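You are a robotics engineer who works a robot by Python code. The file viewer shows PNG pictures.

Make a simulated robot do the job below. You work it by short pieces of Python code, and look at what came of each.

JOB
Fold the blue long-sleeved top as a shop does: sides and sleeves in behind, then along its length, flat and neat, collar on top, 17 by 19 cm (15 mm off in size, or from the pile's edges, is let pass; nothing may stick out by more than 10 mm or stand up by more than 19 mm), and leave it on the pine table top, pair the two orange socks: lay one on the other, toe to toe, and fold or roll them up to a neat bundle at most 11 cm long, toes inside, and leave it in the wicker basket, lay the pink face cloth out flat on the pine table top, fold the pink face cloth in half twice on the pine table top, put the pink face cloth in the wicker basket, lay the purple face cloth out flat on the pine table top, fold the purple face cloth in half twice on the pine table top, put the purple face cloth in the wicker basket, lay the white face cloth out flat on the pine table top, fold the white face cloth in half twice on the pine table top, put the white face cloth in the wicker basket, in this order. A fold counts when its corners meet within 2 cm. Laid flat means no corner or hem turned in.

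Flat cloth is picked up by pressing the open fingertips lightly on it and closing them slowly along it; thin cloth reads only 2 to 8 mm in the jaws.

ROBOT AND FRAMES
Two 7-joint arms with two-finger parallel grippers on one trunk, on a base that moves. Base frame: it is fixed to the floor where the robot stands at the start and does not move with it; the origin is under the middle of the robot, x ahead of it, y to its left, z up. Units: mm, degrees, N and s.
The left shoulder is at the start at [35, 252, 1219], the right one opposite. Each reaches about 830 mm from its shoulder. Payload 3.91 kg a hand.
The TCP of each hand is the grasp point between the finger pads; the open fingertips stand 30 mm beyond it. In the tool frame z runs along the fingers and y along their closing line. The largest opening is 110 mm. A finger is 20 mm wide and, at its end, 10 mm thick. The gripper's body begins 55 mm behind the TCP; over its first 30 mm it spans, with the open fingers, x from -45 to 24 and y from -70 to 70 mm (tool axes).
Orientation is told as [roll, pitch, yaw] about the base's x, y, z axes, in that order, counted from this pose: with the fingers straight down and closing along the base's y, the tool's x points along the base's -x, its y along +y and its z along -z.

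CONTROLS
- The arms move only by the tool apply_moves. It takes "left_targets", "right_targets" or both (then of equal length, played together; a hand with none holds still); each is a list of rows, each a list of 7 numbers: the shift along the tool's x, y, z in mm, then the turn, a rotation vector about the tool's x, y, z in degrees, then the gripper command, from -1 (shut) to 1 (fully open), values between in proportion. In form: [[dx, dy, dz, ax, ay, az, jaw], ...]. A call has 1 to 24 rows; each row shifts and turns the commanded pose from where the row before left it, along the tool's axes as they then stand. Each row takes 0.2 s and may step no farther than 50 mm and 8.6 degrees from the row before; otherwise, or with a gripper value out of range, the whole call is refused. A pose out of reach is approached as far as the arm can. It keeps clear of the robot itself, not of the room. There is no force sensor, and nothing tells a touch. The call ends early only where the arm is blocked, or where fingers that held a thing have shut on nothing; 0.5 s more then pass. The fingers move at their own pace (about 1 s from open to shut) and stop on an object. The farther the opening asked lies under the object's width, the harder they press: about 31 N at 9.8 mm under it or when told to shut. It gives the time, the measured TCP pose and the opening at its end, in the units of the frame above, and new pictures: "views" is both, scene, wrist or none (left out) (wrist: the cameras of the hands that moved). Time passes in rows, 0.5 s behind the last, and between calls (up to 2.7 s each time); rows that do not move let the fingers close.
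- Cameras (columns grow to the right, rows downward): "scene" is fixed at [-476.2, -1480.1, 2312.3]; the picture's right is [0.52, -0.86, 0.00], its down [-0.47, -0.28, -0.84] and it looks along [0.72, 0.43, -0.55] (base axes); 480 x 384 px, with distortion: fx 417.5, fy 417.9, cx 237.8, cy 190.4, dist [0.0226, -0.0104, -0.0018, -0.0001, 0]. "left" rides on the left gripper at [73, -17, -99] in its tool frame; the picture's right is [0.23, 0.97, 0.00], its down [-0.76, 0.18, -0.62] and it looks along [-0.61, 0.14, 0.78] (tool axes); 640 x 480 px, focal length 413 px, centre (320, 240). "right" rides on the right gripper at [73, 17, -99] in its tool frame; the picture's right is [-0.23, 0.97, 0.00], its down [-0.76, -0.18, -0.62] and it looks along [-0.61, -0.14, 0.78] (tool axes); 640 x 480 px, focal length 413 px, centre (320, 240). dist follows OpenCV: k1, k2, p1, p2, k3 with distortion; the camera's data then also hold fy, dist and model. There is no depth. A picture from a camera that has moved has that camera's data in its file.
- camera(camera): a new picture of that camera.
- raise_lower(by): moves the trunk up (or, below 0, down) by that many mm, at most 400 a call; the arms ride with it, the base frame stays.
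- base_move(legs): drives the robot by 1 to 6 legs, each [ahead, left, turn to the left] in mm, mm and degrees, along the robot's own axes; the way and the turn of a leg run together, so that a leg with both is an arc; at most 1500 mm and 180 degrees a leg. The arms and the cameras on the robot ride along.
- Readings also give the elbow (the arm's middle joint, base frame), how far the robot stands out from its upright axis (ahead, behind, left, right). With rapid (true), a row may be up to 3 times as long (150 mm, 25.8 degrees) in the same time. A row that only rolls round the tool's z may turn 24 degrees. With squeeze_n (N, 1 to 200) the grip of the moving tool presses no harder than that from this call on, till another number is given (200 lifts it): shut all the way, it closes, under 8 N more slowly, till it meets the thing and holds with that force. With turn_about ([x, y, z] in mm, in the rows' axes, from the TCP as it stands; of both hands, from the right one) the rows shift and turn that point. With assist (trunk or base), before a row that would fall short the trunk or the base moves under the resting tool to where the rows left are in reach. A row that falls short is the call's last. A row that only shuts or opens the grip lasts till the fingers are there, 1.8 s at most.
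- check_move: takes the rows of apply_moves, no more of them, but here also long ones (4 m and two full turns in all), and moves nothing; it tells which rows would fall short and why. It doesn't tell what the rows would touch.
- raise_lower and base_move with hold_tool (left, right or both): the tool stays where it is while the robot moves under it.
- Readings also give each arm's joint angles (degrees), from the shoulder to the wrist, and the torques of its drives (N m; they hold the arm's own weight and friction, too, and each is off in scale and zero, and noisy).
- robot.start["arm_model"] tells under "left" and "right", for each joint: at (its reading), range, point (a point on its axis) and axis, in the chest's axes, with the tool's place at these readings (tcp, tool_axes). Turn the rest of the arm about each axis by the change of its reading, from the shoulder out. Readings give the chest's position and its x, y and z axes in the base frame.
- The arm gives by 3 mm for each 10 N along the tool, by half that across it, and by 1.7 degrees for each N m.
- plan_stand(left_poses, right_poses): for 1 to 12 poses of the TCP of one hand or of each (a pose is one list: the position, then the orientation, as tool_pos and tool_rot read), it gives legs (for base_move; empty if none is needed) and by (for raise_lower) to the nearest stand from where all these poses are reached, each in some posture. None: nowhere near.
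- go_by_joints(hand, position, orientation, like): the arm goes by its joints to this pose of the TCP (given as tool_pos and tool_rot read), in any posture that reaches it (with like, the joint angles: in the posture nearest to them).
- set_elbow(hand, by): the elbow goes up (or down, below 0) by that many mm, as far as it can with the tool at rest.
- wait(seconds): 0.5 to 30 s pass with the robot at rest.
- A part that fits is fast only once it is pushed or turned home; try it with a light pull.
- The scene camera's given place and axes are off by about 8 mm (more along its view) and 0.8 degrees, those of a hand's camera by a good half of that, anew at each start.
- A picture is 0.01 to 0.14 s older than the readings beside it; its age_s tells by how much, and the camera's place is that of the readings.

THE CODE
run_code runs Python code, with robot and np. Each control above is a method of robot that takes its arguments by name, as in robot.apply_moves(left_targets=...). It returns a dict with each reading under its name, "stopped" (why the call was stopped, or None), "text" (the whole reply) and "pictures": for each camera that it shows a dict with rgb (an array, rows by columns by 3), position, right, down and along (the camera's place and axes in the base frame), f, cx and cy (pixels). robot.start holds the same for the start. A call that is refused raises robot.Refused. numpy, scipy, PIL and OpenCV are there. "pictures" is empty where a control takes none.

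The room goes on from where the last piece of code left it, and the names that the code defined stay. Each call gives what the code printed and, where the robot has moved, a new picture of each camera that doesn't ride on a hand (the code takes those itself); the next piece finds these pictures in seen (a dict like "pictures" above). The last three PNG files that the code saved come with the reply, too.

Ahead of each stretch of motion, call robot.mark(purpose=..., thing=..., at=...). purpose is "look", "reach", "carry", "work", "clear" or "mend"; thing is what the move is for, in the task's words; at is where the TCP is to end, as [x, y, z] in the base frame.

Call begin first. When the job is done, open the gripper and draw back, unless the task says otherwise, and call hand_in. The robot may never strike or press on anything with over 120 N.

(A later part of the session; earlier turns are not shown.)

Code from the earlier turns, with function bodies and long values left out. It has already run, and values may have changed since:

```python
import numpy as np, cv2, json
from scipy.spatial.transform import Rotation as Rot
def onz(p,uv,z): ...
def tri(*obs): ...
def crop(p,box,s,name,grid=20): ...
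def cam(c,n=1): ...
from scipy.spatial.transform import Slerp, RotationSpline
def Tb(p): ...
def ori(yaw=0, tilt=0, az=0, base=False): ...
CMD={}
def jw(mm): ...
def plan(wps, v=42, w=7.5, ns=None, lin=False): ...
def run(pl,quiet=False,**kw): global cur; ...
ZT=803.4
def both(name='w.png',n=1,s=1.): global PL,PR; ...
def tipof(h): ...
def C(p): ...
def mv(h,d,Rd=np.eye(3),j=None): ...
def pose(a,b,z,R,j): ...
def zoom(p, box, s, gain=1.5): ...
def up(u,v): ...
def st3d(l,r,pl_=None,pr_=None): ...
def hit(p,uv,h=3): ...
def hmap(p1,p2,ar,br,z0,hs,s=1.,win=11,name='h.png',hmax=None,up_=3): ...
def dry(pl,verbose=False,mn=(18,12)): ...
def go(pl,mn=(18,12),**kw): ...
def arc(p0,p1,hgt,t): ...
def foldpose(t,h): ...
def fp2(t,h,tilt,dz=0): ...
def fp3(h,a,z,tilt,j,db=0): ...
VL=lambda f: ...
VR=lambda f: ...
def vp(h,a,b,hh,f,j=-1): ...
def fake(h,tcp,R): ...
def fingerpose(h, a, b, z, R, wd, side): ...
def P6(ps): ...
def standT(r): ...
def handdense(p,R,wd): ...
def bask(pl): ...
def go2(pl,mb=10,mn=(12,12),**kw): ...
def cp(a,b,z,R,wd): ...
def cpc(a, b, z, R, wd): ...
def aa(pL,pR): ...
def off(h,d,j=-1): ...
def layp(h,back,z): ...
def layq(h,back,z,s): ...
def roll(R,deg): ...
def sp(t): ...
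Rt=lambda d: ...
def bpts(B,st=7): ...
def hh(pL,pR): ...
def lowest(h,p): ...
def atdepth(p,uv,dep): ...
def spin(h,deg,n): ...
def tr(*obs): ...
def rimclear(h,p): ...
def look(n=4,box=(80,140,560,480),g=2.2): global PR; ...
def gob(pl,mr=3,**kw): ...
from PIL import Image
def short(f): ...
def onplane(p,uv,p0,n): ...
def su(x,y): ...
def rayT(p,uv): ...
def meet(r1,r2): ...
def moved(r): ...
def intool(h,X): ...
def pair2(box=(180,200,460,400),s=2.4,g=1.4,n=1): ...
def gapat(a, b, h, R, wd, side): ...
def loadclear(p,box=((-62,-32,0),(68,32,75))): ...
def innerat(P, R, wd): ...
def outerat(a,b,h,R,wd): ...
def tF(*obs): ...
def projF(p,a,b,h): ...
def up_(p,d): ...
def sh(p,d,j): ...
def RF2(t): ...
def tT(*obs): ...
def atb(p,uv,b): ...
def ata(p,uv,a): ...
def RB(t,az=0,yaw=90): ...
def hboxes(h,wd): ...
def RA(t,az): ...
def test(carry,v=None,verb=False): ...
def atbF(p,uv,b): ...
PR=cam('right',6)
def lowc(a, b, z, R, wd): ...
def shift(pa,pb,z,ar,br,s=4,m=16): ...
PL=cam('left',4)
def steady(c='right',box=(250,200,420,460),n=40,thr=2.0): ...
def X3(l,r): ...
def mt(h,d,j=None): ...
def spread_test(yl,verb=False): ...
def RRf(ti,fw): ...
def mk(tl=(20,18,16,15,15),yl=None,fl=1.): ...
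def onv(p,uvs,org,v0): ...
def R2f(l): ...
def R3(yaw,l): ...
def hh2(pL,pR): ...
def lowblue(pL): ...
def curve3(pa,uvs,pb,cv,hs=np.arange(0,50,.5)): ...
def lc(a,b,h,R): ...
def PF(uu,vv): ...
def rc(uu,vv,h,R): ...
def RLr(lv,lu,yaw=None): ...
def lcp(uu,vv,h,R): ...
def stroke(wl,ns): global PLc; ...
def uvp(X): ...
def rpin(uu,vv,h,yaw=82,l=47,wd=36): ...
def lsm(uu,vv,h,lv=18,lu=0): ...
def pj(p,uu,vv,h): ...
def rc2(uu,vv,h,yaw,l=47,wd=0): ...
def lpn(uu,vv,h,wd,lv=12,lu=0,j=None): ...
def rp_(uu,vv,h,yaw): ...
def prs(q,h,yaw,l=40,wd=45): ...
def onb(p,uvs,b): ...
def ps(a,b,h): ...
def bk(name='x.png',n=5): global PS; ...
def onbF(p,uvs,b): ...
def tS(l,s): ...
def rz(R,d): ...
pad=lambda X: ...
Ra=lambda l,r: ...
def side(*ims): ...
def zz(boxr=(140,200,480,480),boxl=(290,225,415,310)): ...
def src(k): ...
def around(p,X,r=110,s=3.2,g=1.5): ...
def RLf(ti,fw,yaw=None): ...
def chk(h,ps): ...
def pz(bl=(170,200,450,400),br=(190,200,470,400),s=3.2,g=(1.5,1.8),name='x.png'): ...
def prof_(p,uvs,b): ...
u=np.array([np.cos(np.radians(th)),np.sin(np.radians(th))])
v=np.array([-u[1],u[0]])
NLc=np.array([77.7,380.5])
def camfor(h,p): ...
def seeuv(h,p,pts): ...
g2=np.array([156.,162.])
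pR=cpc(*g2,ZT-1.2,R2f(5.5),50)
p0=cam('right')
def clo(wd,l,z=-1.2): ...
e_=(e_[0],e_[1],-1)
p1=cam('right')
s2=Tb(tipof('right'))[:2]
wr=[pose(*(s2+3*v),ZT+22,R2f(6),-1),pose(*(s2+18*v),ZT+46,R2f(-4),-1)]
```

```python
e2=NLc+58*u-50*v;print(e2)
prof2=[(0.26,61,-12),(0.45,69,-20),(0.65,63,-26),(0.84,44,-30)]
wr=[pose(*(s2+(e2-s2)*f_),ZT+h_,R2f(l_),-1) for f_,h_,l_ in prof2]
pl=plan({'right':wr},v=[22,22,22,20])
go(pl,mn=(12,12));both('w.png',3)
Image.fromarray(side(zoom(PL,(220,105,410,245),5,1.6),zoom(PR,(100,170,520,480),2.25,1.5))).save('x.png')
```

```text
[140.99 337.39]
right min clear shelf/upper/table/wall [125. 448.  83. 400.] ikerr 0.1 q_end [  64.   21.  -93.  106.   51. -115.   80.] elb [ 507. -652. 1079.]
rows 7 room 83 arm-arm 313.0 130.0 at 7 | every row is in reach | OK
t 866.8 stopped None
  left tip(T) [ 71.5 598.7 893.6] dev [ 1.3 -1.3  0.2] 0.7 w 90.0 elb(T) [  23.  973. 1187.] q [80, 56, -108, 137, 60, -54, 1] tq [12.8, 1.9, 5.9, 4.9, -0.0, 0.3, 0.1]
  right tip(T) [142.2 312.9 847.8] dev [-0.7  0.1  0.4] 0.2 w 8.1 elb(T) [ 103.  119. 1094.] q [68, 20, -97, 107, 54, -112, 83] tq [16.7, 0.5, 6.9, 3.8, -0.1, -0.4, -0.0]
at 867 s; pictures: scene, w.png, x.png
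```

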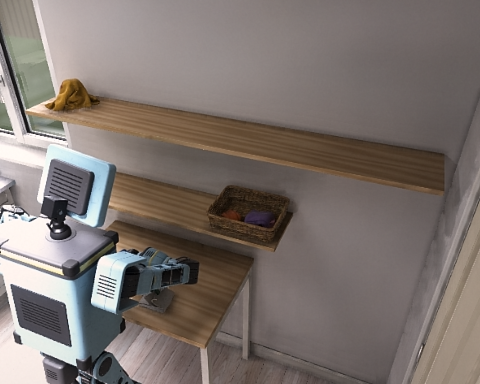

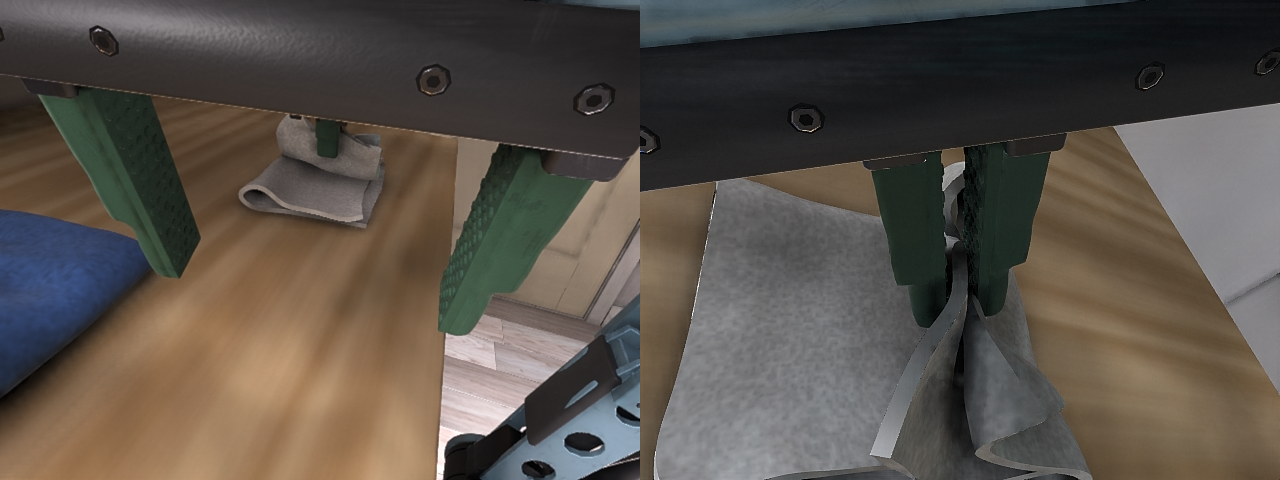

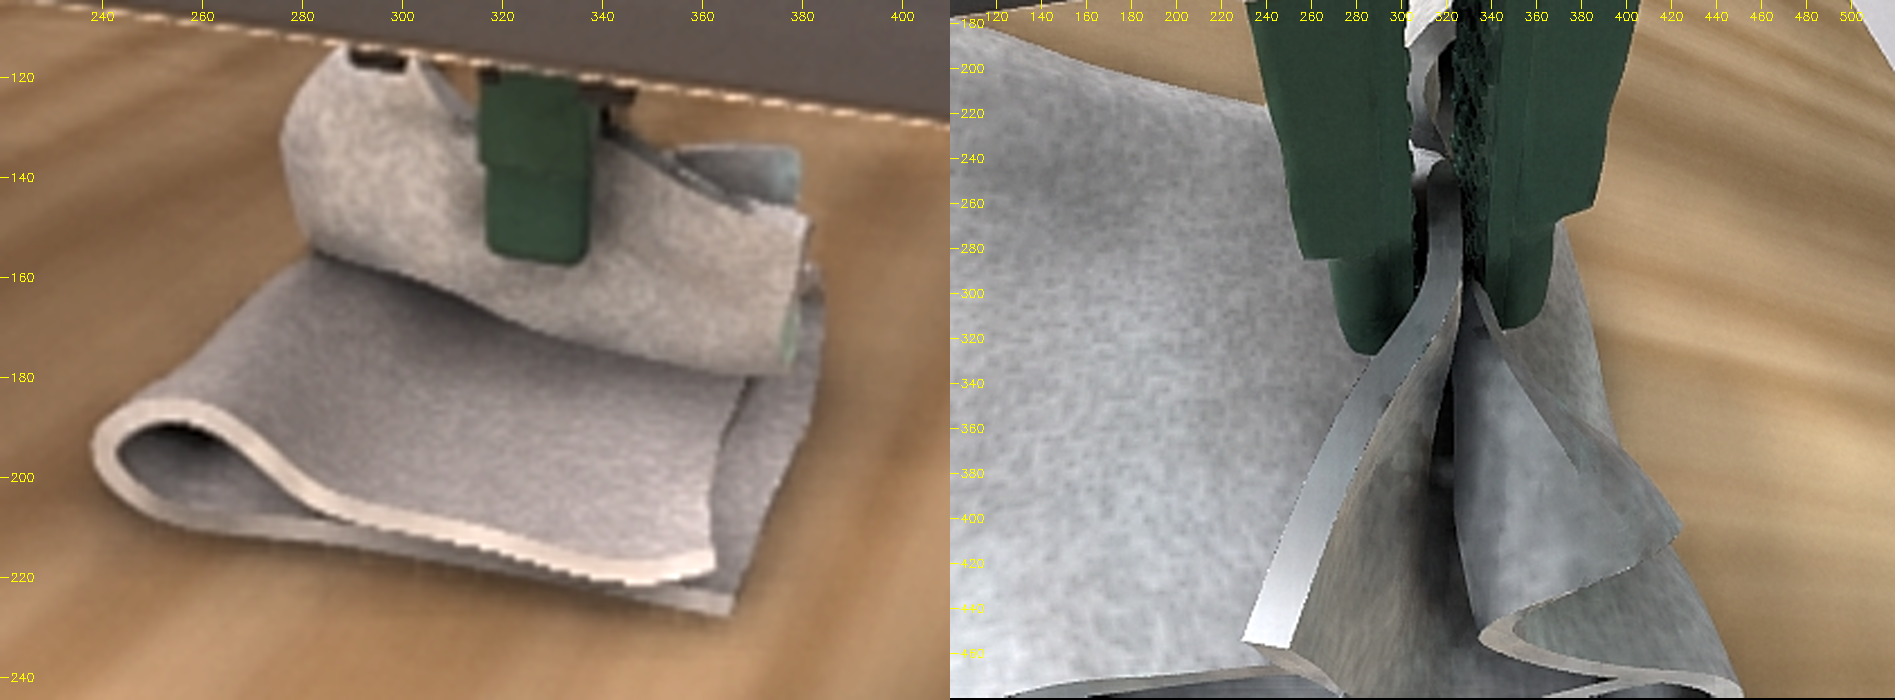

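```python
def uvw(X): 
    X=np.array(X,float);return np.round([(X[:2]-NLc)@u,(X[:2]-NLc)@v]+list(X[2:]),1).tolist()
print('NL',hit(PL,[(366,227)],0),'left hem',[uvw(x_) for x_ in hit(PR,[(78,182),(52,310),(15,450)],9)])
X_=tT((PR,(240,456)),(PL,(380,148)));print('FR',X_,uvw(X_[0]))
X_=tT((PR,(337,452)),(PL,(378,134)));print('outer ridge',X_,uvw(X_[0]))
for h_ in (10,16,22): print(h_,'spine',[uvw(x_) for x_ in hit(PR,[(376,270),(390,335),(397,375),(435,435),(449,472)],h_)])
for h_ in (20,30,40): print(h_,'NR tip',uvw(hit(PR,[(424,405)],h_)[0]))
print('near hem L2',[uvw(x_) for x_ in hit(PR,[(130,478),(200,468),(245,466)],8)])
print(uvw(Tb(tipof('right'))))
```

```text
NL [[ 80.3 371.8]] left hem [[127.0, 3.3], [65.6, 3.2], [23.1, 5.1]]
FR (array([ 83.4, 349.2,  69.2]), [0.5, 0.5]) [2.1, -31.7, 69.2]
outer ridge (array([ 86.2, 331.5,  75.7]), [4.0, 4.0]) [2.9, -49.6, 75.7]
10 spine [[104.4, -147.3], [63.4, -140.5], [42.8, -136.1], [15.6, -146.3], [1.1, -146.6]]
16 spine [[99.1, -140.8], [59.9, -134.3], [40.1, -130.2], [14.3, -139.9], [0.3, -140.1]]
22 spine [[93.9, -134.4], [56.4, -128.2], [37.6, -124.3], [12.8, -133.5], [-0.5, -133.7]]
20 NR tip [25.3, -135.6]
30 NR tip [22.0, -125.0]
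40 NR tip [18.7, -114.3]
near hem L2 [[13.5, -23.7], [13.9, -43.8], [13.0, -58.5]]
[57.2, -74.7, 847.4]
at 867 s; pictures: none, as the robot has not moved
```

```python
PS=cam('scene',16);Sx=dict(PS);Sx['rgb']=np.clip(PS['rgb']*2.0,0,255).astype(np.uint8);crop(Sx,(132,280,182,320),20,'s.png',5)
Image.fromarray(zoom(PR,(220,380,480,480),6,1.6)).save('x.png')
```

```text
at 867 s; pictures: s.png, x.png
```

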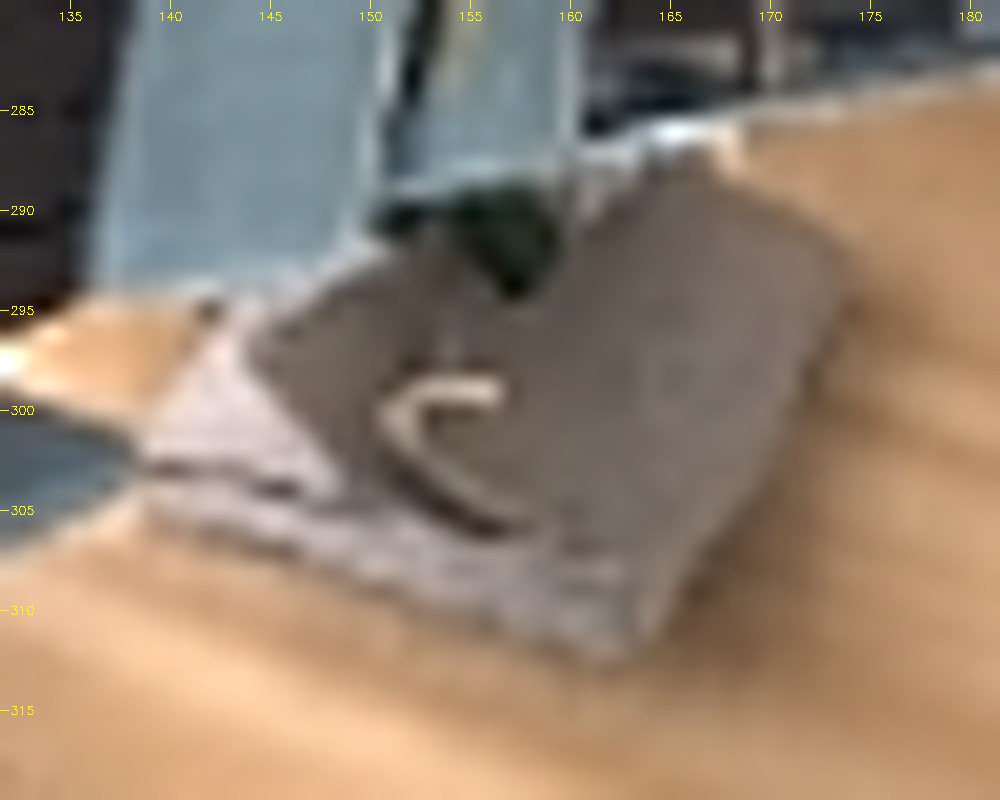

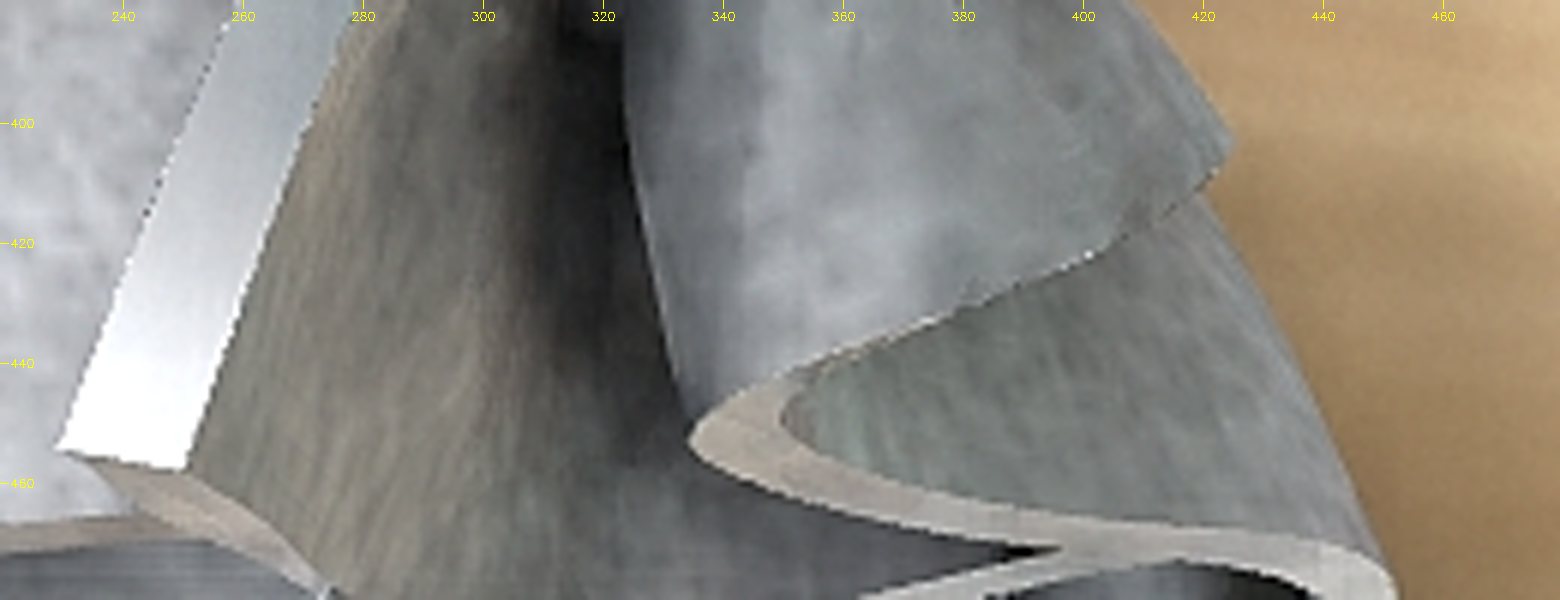

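```python
def tRS(r,s,p=None):
    X,e=tri((C(p or PR),up(*r)),(C(PS),s));X=Tb(X)-[0,0,ZT];return uvw(X),e
print('ridge',tRS((342,452),(151.2,300.2)),'tip',tRS((424,405),(156.5,299.3)),'FR',tRS((240,456),(143.7,296.7)),'spine top',tRS((435,474),(162,308)))
for h_ in (0,5,10): print(h_,[uvw(x_[:2]) for x_ in Tb(onz(C(PS),[(138.5,305),(150,308.7),(162.5,312.5),(164.5,310),(169.5,303),(174,294)],ZT+h_))])
```

```text
ridge ([4.8, -68.5, 49.6], [0.4, 0.4]) tip ([11.4, -93.9, 58.3], [1.2, 1.2]) FR ([2.9, -33.7, 64.6], [0.2, 0.2]) spine top ([-1.6, -123.7, 23.6], [1.2, 1.2])
0 [[2.3, 0.9], [-3.3, -60.7], [-8.2, -125.9], [7.8, -128.7], [53.1, -133.9], [111.4, -131.8]]
5 [[-1.6, -1.8], [-7.2, -63.2], [-12.1, -128.2], [3.9, -131.0], [49.1, -136.1], [107.1, -134.1]]
10 [[-5.5, -4.5], [-11.1, -65.7], [-16.0, -130.5], [-0.0, -133.2], [45.0, -138.4], [102.8, -136.3]]
at 867 s; pictures: none, as the robot has not moved
```

```python
def PP(uu,vv): return NLc+uu*u+vv*v
wr=[pose(*PP(57,-61),ZT+34,R2f(-31),-1),pose(*PP(57,-51),ZT+26,R2f(-32),-1)]
pl=plan({'right':wr},ns=[2,2])
go(pl,mn=(12,12));both('w.png',3)
PS=cam('scene',16);Sx=dict(PS);Sx['rgb']=np.clip(PS['rgb']*2.0,0,255).astype(np.uint8);crop(Sx,(132,280,182,320),16,'s.png',5)
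Image.fromarray(side(zoom(PL,(220,105,410,245),5,1.6),zoom(PR,(100,170,520,480),2.25,1.5))).save('x.png')
```

```text
right min clear shelf/upper/table/wall [150. 441.  61. 413.] ikerr 0.2 q_end [  66.   15.  -99.  100.   53. -112.   84.] elb [ 515. -618. 1083.]
rows 4 room 61 arm-arm 130.0 96.0 at 4 | every row is in reach | OK
t 868.0 stopped None
  left tip(T) [ 71.5 598.6 893.7] dev [ 1.2 -1.4  0.3] 0.7 w 90.0 elb(T) [  23.  973. 1187.] q [80, 56, -108, 137, 60, -54, 1] tq [12.8, 1.9, 5.7, 4.7, 0.0, 0.4, 0.1]
  right tip(T) [139.8 336.2 830.1] dev [-0.2 -0.1  0.8] 0.2 w 8.1 elb(T) [ 118.  156. 1105.] q [71, 14, -104, 100, 59, -108, 87] tq [16.7, -0.3, 7.2, 3.8, -0.0, -0.5, -0.1]
at 868 s; pictures: scene, w.png, s.png, x.png
```

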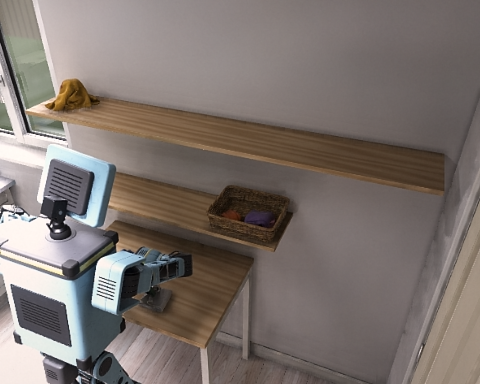

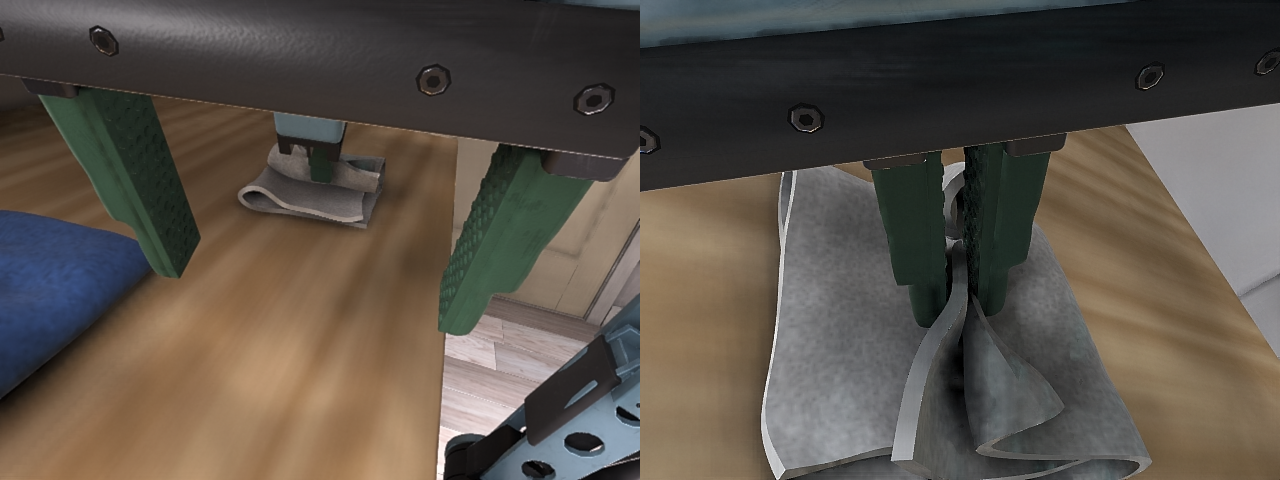

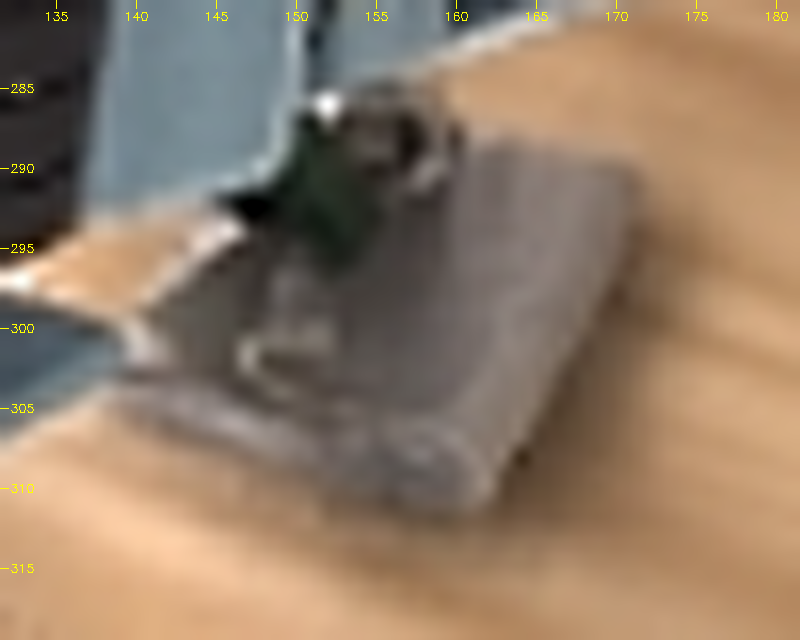

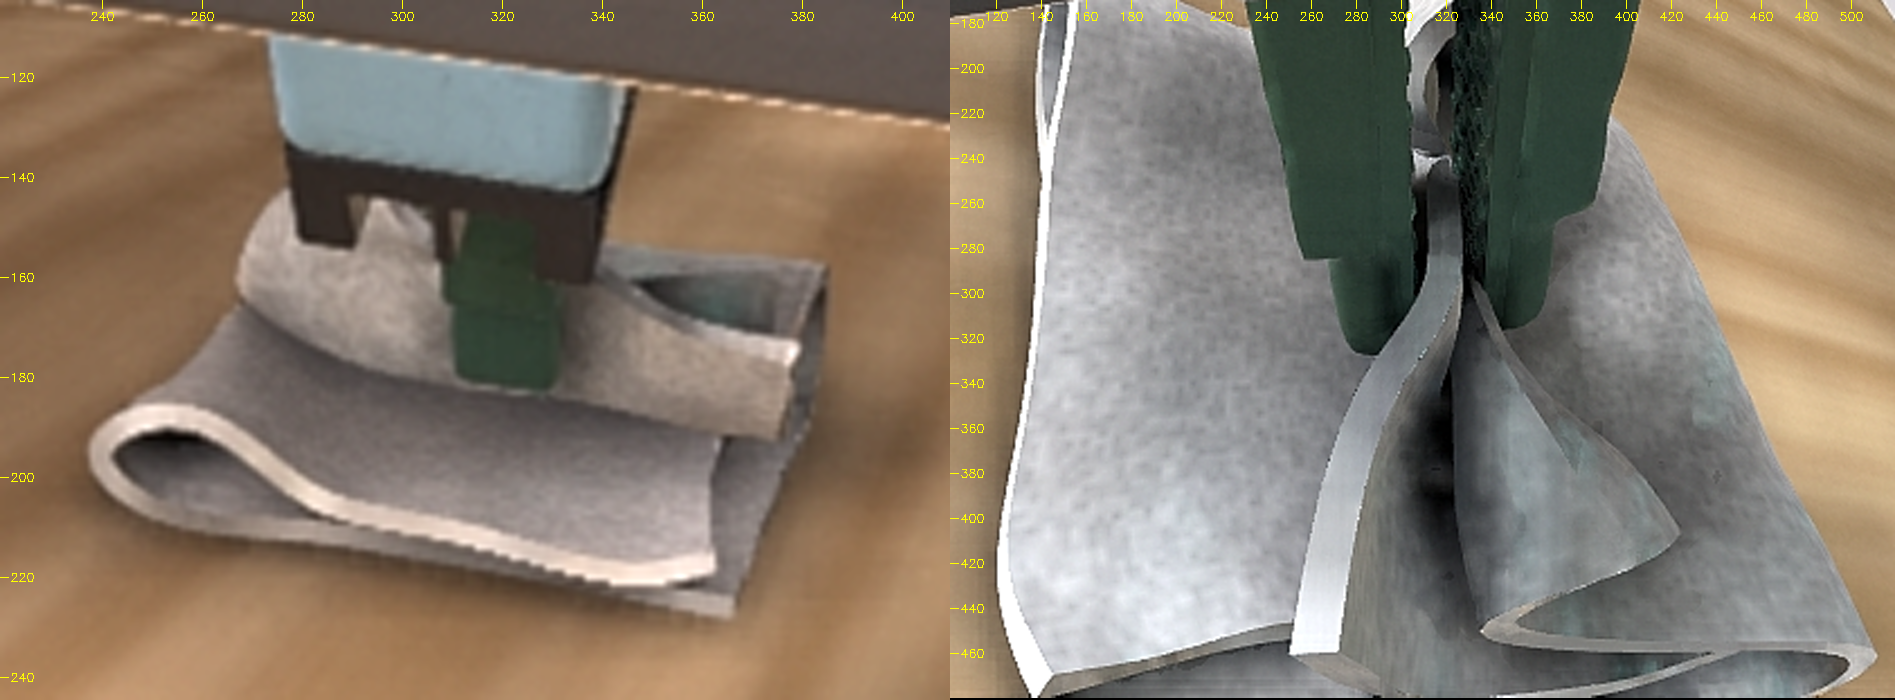

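```python
wr=[pose(*PP(57,-46),ZT+32,R2f(-30),jw(32)),pose(*PP(56,-34),ZT+52,R2f(-26),jw(38)),pose(*PP(44,-22),ZT+84,R2f(-14),jw(50))]
pl=plan({'right':wr},ns=[4,2,3])
robot.mark(purpose='clear',thing='white face cloth',at=list(wr[-1][0]))
go(pl,mn=(12,12));both('w.png',3)
PS=cam('scene',16);Sx=dict(PS);Sx['rgb']=np.clip(PS['rgb']*2.0,0,255).astype(np.uint8);crop(Sx,(132,280,182,320),16,'s.png',5)
Image.fromarray(side(zoom(PL,(220,125,410,245),5,1.6),zoom(PR,(160,220,540,480),2.4,1.5))).save('x.png')
```

```text
right min clear shelf/upper/table/wall [133. 416.  61. 417.] ikerr 0.2 q_end [  71.   22.  -92.  116.   62. -104.   87.] elb [ 527. -659. 1116.]
rows 9 room 62 arm-arm 96.0 97.0 at 0 | every row is in reach | OK
t 870.2 stopped None
  left tip(T) [ 71.5 598.6 893.7] dev [ 1.2 -1.4  0.3] 0.7 w 90.0 elb(T) [  23.  973. 1187.] q [80, 56, -108, 137, 60, -54, 1] tq [12.6, 1.2, 5.7, 4.7, -0.0, 0.2, 0.1]
  right tip(T) [123.9 362.9 888.4] dev [-0.1 -0.6  1. ] 0.3 w 50.4 elb(T) [ 128.  112. 1153.] q [79, 22, -100, 116, 67, -97, 90] tq [17.2, 0.6, 7.9, 3.1, 0.0, -0.4, -0.0]
at 870 s; pictures: scene, w.png, s.png, x.png
```

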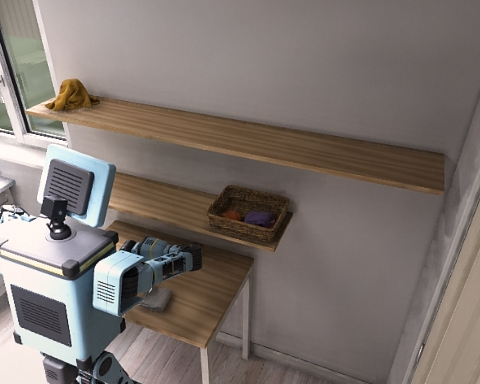

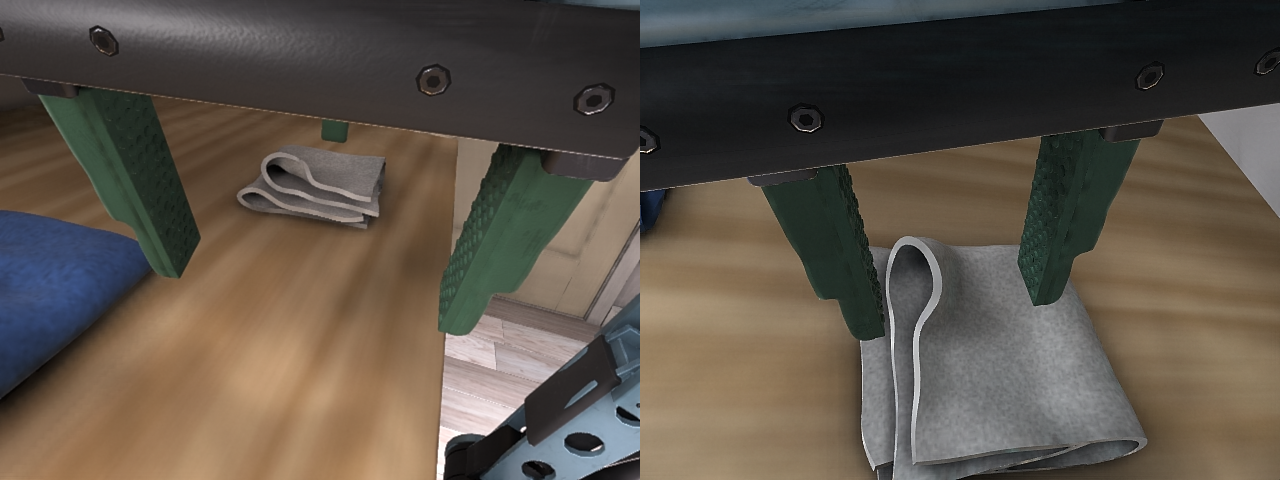

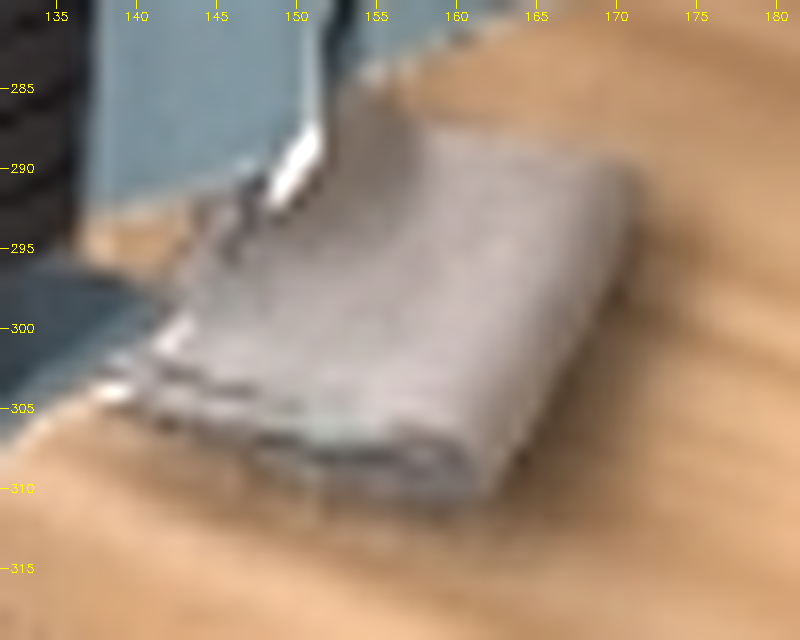

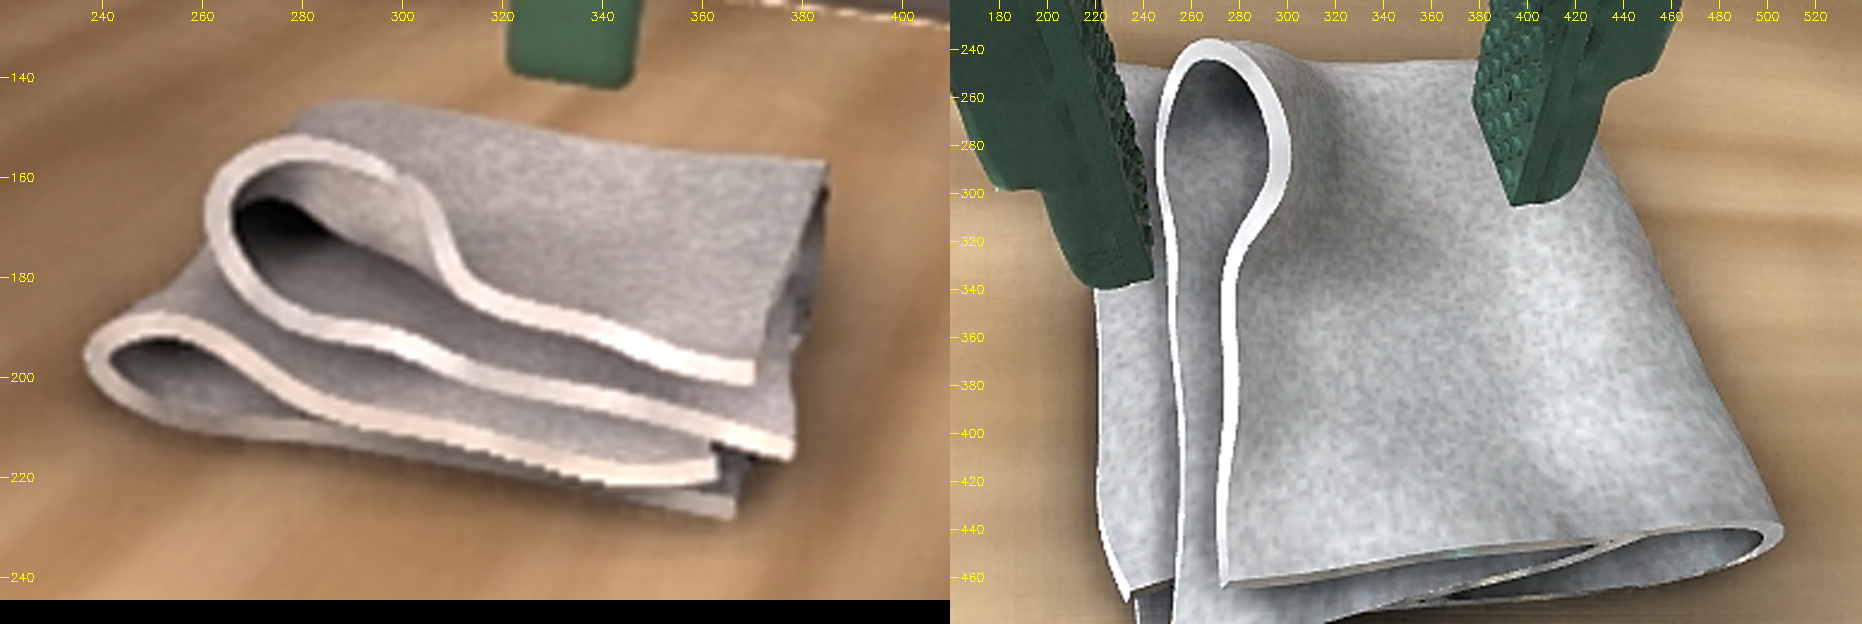

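```python
both('w.png',10)
Image.fromarray(side(zoom(PL,(335,180,395,240),14,1.6),zoom(PR,(210,420,310,480),9,1.6))).save('x.png')
c_NR=tT((PR,(274,462)),(PL,(370.3,199)));c_FL=tT((PR,(234,467)),(PL,(362.5,218.5)))
print('NR',c_NR,uvw(c_NR[0]),'FL',c_FL,uvw(c_FL[0]))
print('FR',[uvw(x_) for h_ in (14,18,22) for x_ in [np.r_[hit(PL,[(378,214)],h_)[0],h_]]], 'inner hem',[uvw(hit(PR,[(253,478)],h_)[0]) for h_ in (14,18,22)])
print('NL',[uvw(hit(PL,[(366,226)],h_)[0]) for h_ in (2,5)],'L1 hem',uvw(hit(PR,[(238,478)],2)[0]))
X_=tT((PR,(266,238)),(PL,(268,158)));print('loop',X_,uvw(X_[0]))
X_=tT((PR,(503,440)),(PL,(384,158)));print('spine',X_,uvw(X_[0]))
```

```text
NR (array([ 82.8, 369.6,  28. ]), [1.3, 1.3]) [3.8, -11.4, 28.0] FL (array([ 84.8, 383.8,  14. ]), [1.3, 1.3]) [7.4, 2.5, 14.0]
FR [[-7.0, -12.1, 14.0], [-6.7, -3.6, 18.0], [-6.6, 5.0, 22.0]] inner hem [[3.4, -4.9], [2.7, -4.3], [2.0, -3.7]]
NL [[1.8, -7.2], [1.8, -1.3]] L1 hem [6.6, -0.3]
loop (array([181.7, 373.5,  47.4]), [0.6, 0.6]) [102.5, -18.7, 47.4]
spine (array([ 86.3, 268.8,  35.5]), [0.4, 0.4]) [-4.1, -112.0, 35.5]
at 870 s; pictures: w.png, x.png
```

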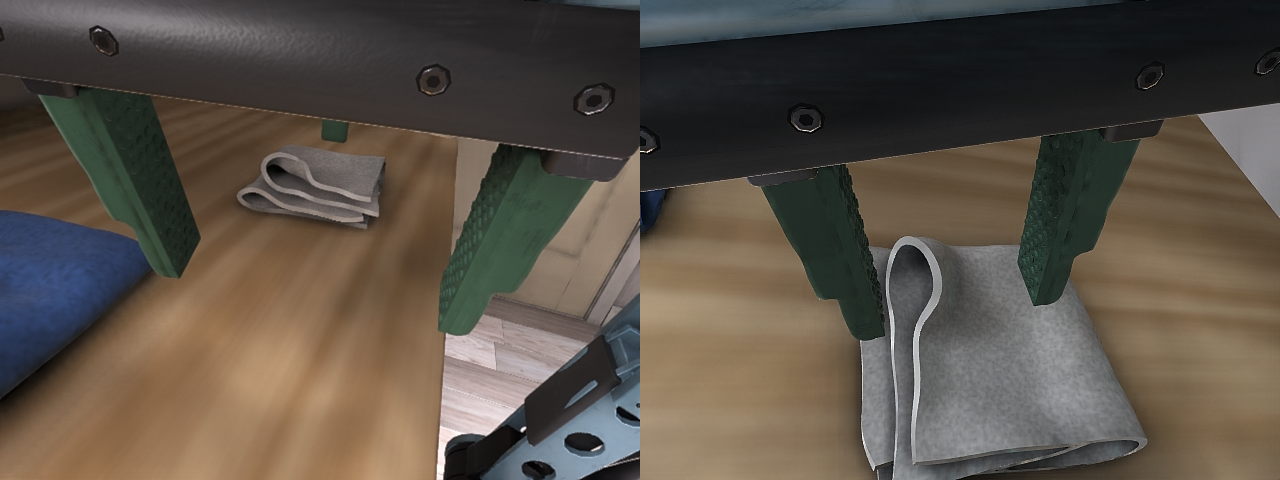

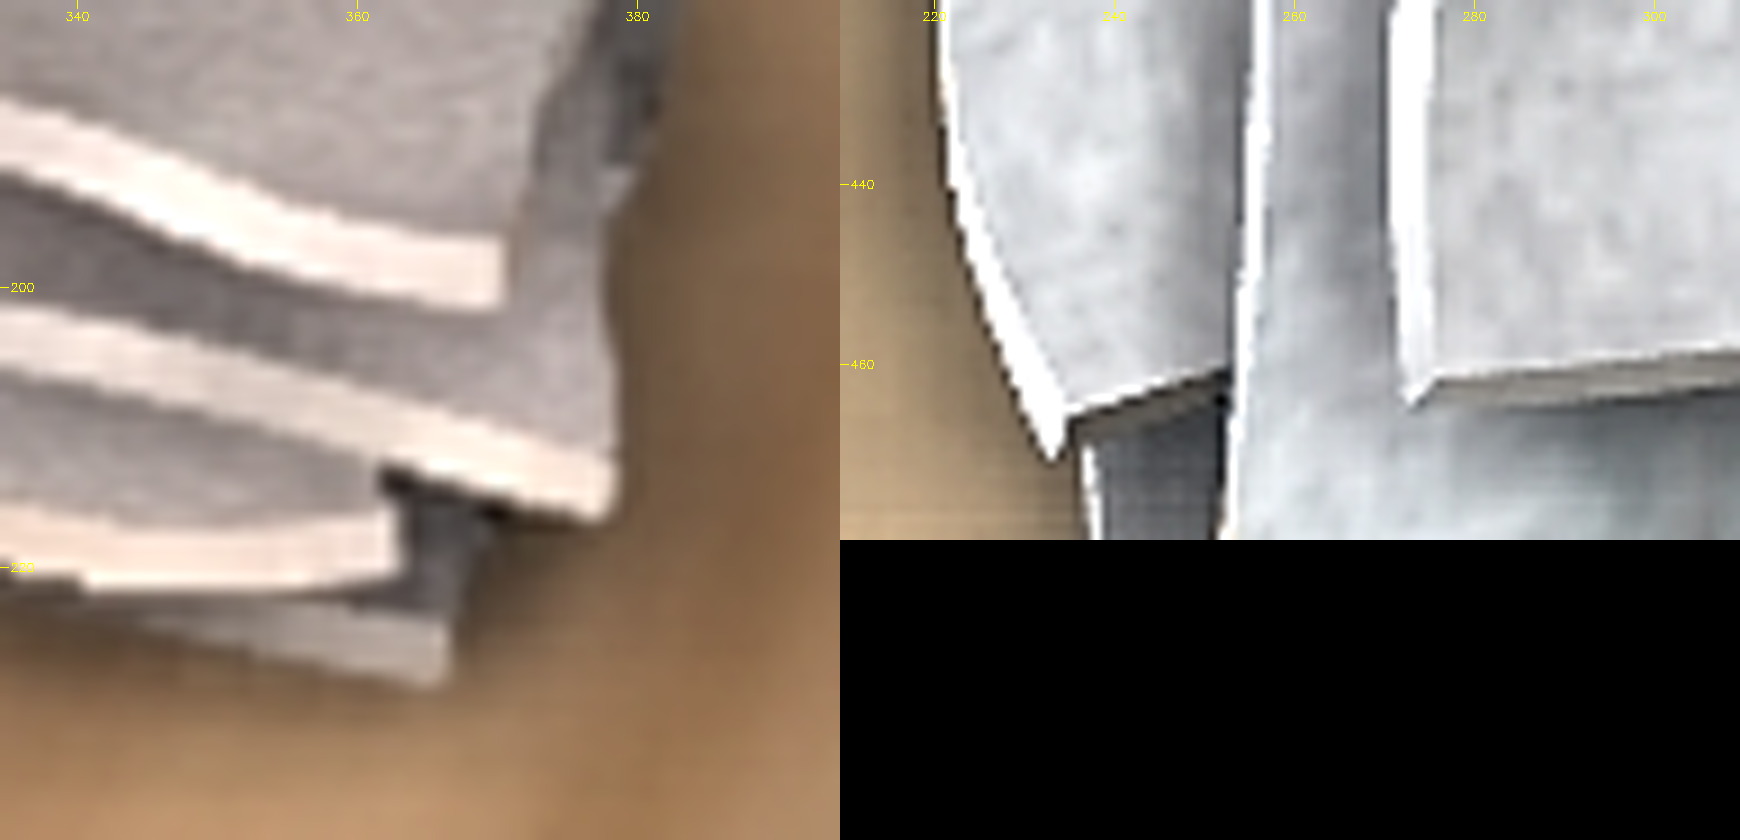

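```python
cur=robot.wait(seconds=1.0)
Rpat=ori(96.5,8,75)
wr=[pose(*PP(38,-22),ZT+70,Slerp([0,1],Rot.from_matrix([CMD['right'][1],Rpat]))(0.6).as_matrix(),jw(40)),cpc(*PP(28,-21),ZT+42,Rpat,30),cpc(*PP(28,-17),ZT+12.5,Rpat,30)]
pl=plan({'right':wr},v=[30,30,12],w=8.2)
dry(pl,mn=(12,12))
```

```text
right min clear shelf/upper/table/wall [125. 361.  92. 411.] ikerr 0.3 q_end [  81.   32. -116.  119.   56.  -61.    2.] elb [ 531. -712. 1163.]
rows 14 room 92 arm-arm 128.0 127.0 at 1 | every row is in reach | OK
at 871 s; pictures: scene
```

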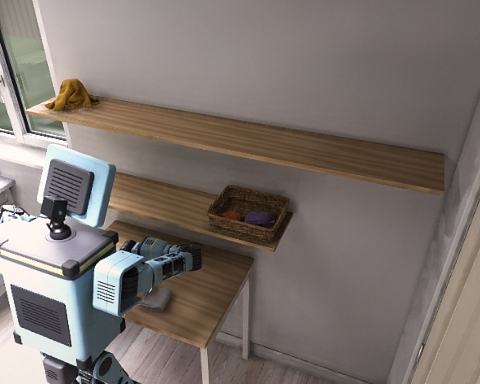

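```python
robot.mark(purpose='work',thing='white face cloth',at=list(wr[-1][0]))
run(pl);p0l=cam('left',3)
w_=cpc(*PP(52,-30),ZT+50,ori(96.5,7,55),30)
go(plan({'right':[cpc(*PP(28,-17),ZT+12.5,Rpat,30),cpc(*PP(31,-19),ZT+32,Rpat,30),w_]},ns=[1,2,2]),mn=(12,12))
both('w.png',6)
Image.fromarray(side(zoom(p0l,(220,125,410,245),4.5,1.6),zoom(PL,(220,125,410,245),4.5,1.6))).save('x.png')
```

```text
t 874.3 stopped None
  left tip(T) [ 71.5 598.6 893.8] dev [ 1.2 -1.4  0.4] 0.7 w 90.0 elb(T) [  23.  973. 1187.] q [80, 56, -108, 137, 60, -54, 1] tq [12.6, 1.5, 5.7, 4.6, 0.0, 0.4, 0.1]
  right tip(T) [107.9 366.2 819.3] dev [ 0.5 -0.6  1. ] 0.3 w 30.3 elb(T) [ 108.   56. 1166.] q [82, 32, -117, 119, 56, -61, 2] tq [15.1, 1.3, 6.4, 3.5, -0.2, 0.2, 0.0]
right min clear shelf/upper/table/wall [142. 347.  92. 404.] ikerr 0.3 q_end [  87.   33. -115.  121.   61.  -64.    0.] elb [ 538. -716. 1194.]
rows 5 room 92 arm-arm 193.0 193.0 at 0 | every row is in reach | OK
t 875.7 stopped None
  left tip(T) [ 71.5 598.7 893.7] dev [ 1.3 -1.3  0.3] 0.7 w 90.0 elb(T) [  23.  973. 1187.] q [80, 56, -108, 137, 60, -54, 1] tq [12.6, 1.3, 5.7, 4.7, -0.0, 0.3, 0.1]
  right tip(T) [132.5 356.1 855.9] dev [-0.3 -0.5 -0.2] 0.2 w 30.3 elb(T) [ 114.   50. 1196.] q [88, 33, -115, 121, 61, -64, 1] tq [16.7, 0.8, 7.2, 2.9, -0.1, -0.1, 0.0]
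at 876 s; pictures: scene, w.png, x.png
```

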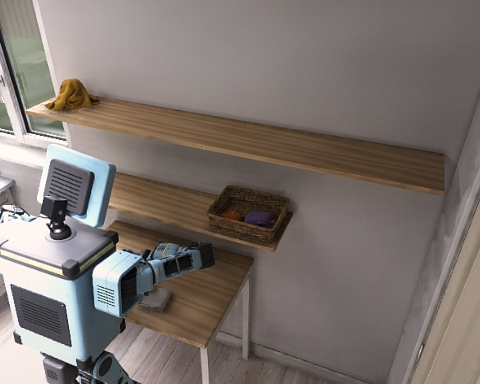

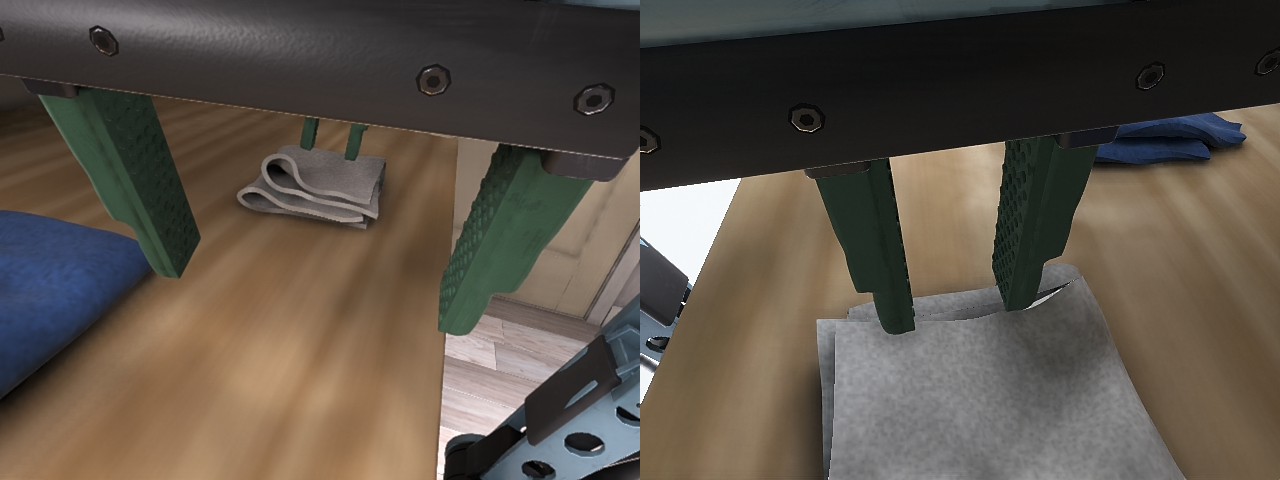

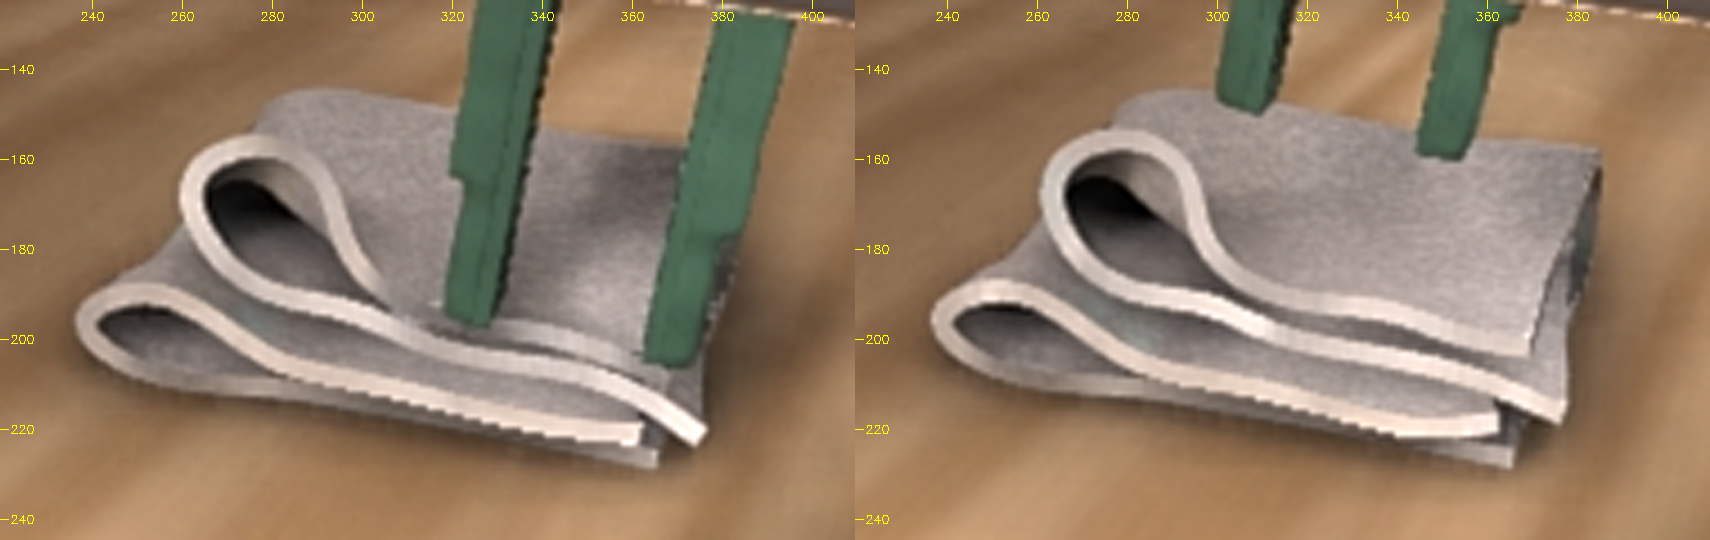

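```python
Image.fromarray(side(zoom(PL,(335,180,395,240),13,1.6),zoom(PR,(160,285,250,355),11,1.6))).save('x.png')
cs=[tT((PR,(195,320.5)),(PL,(369.5,201.5))),tT((PR,(177.5,320)),(PL,(377,216))),tT((PR,(208,309)),(PL,(362.5,218.5)))]
for c_ in cs: print(uvw(c_[0]),c_[1])
print([uvw(hit(PR,[uv],h_)[0]) for uv,h_ in [((195,320.5),22),((177.5,320),13),((208,309),11),((192,400),22),((183,400),14),((188,475),26)]])
```

```text
[5.2, -13.0, 24.1] [2.4, 2.4]
[-3.8, -4.8, 14.8] [2.6, 2.6]
[8.9, 0.3, 12.3] [2.8, 2.8]
[[7.2, -11.6], [-1.5, -3.8], [11.6, 1.3], [5.6, -45.7], [1.1, -41.3], [4.6, -71.5]]
at 876 s; pictures: x.png
```

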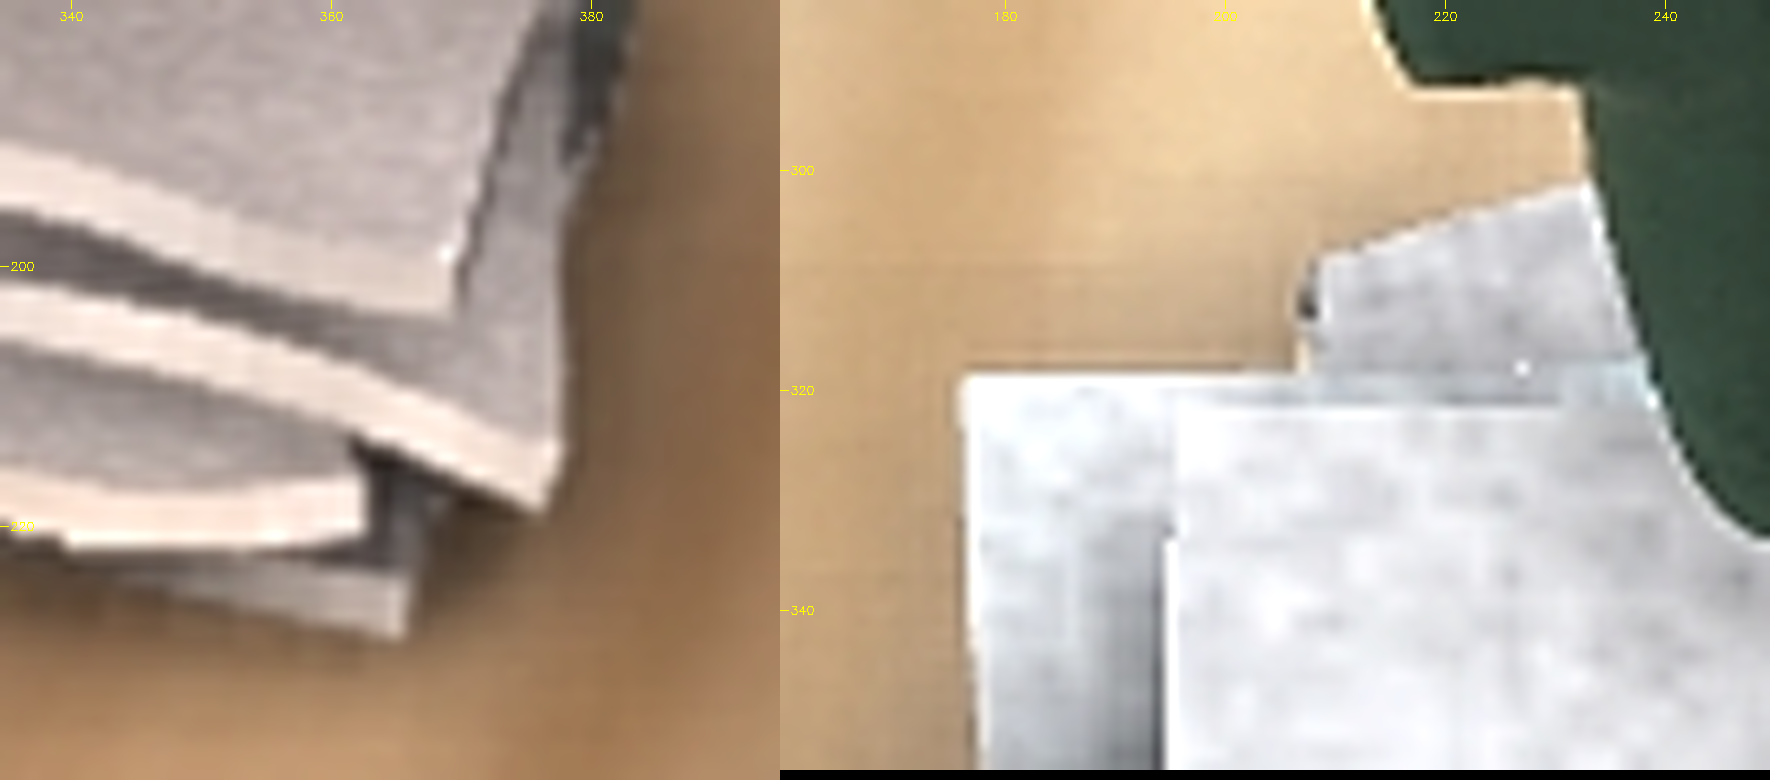

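```python
Image.fromarray(side(zoom(PL,(225,140,325,220),9,1.6),zoom(PR,(360,240,480,350),7,1.6))).save('x.png')
def onvv(p,uv,vv):
    A_=Tb(onz(C(p),[up(*uv)],ZT))[0];B_=Tb(onz(C(p),[up(*uv)],ZT+30))[0]
    fa=(A_[:2]-NLc)@v;fb=(B_[:2]-NLc)@v;t=(vv-fa)/(fb-fa);return uvw(A_+t*(B_-A_)-[0,0,ZT])
for vv in (0,4): print('bottom apex',onvv(PL,(238.5,196),vv))
for vv in (-10,-16,-22): print('top apex',onvv(PL,(263.5,168),vv))
X_=tT((PR,(441,279)),(PL,(265,162)));print(uvw(X_[0]),X_[1])
X_=tT((PR,(436,267)),(PL,(241,191)));print(uvw(X_[0]),X_[1])
```

```text
bottom apex [123.2, -0.0, 12.2]
bottom apex [121.8, 4.0, 14.2]
top apex [103.3, -10.0, 39.9]
top apex [105.1, -16.0, 37.6]
top apex [106.8, -22.0, 35.2]
[107.2, -23.4, 41.5] [1.3, 1.3]
[122.0, 0.4, 18.7] [1.5, 1.5]
at 876 s; pictures: x.png
```

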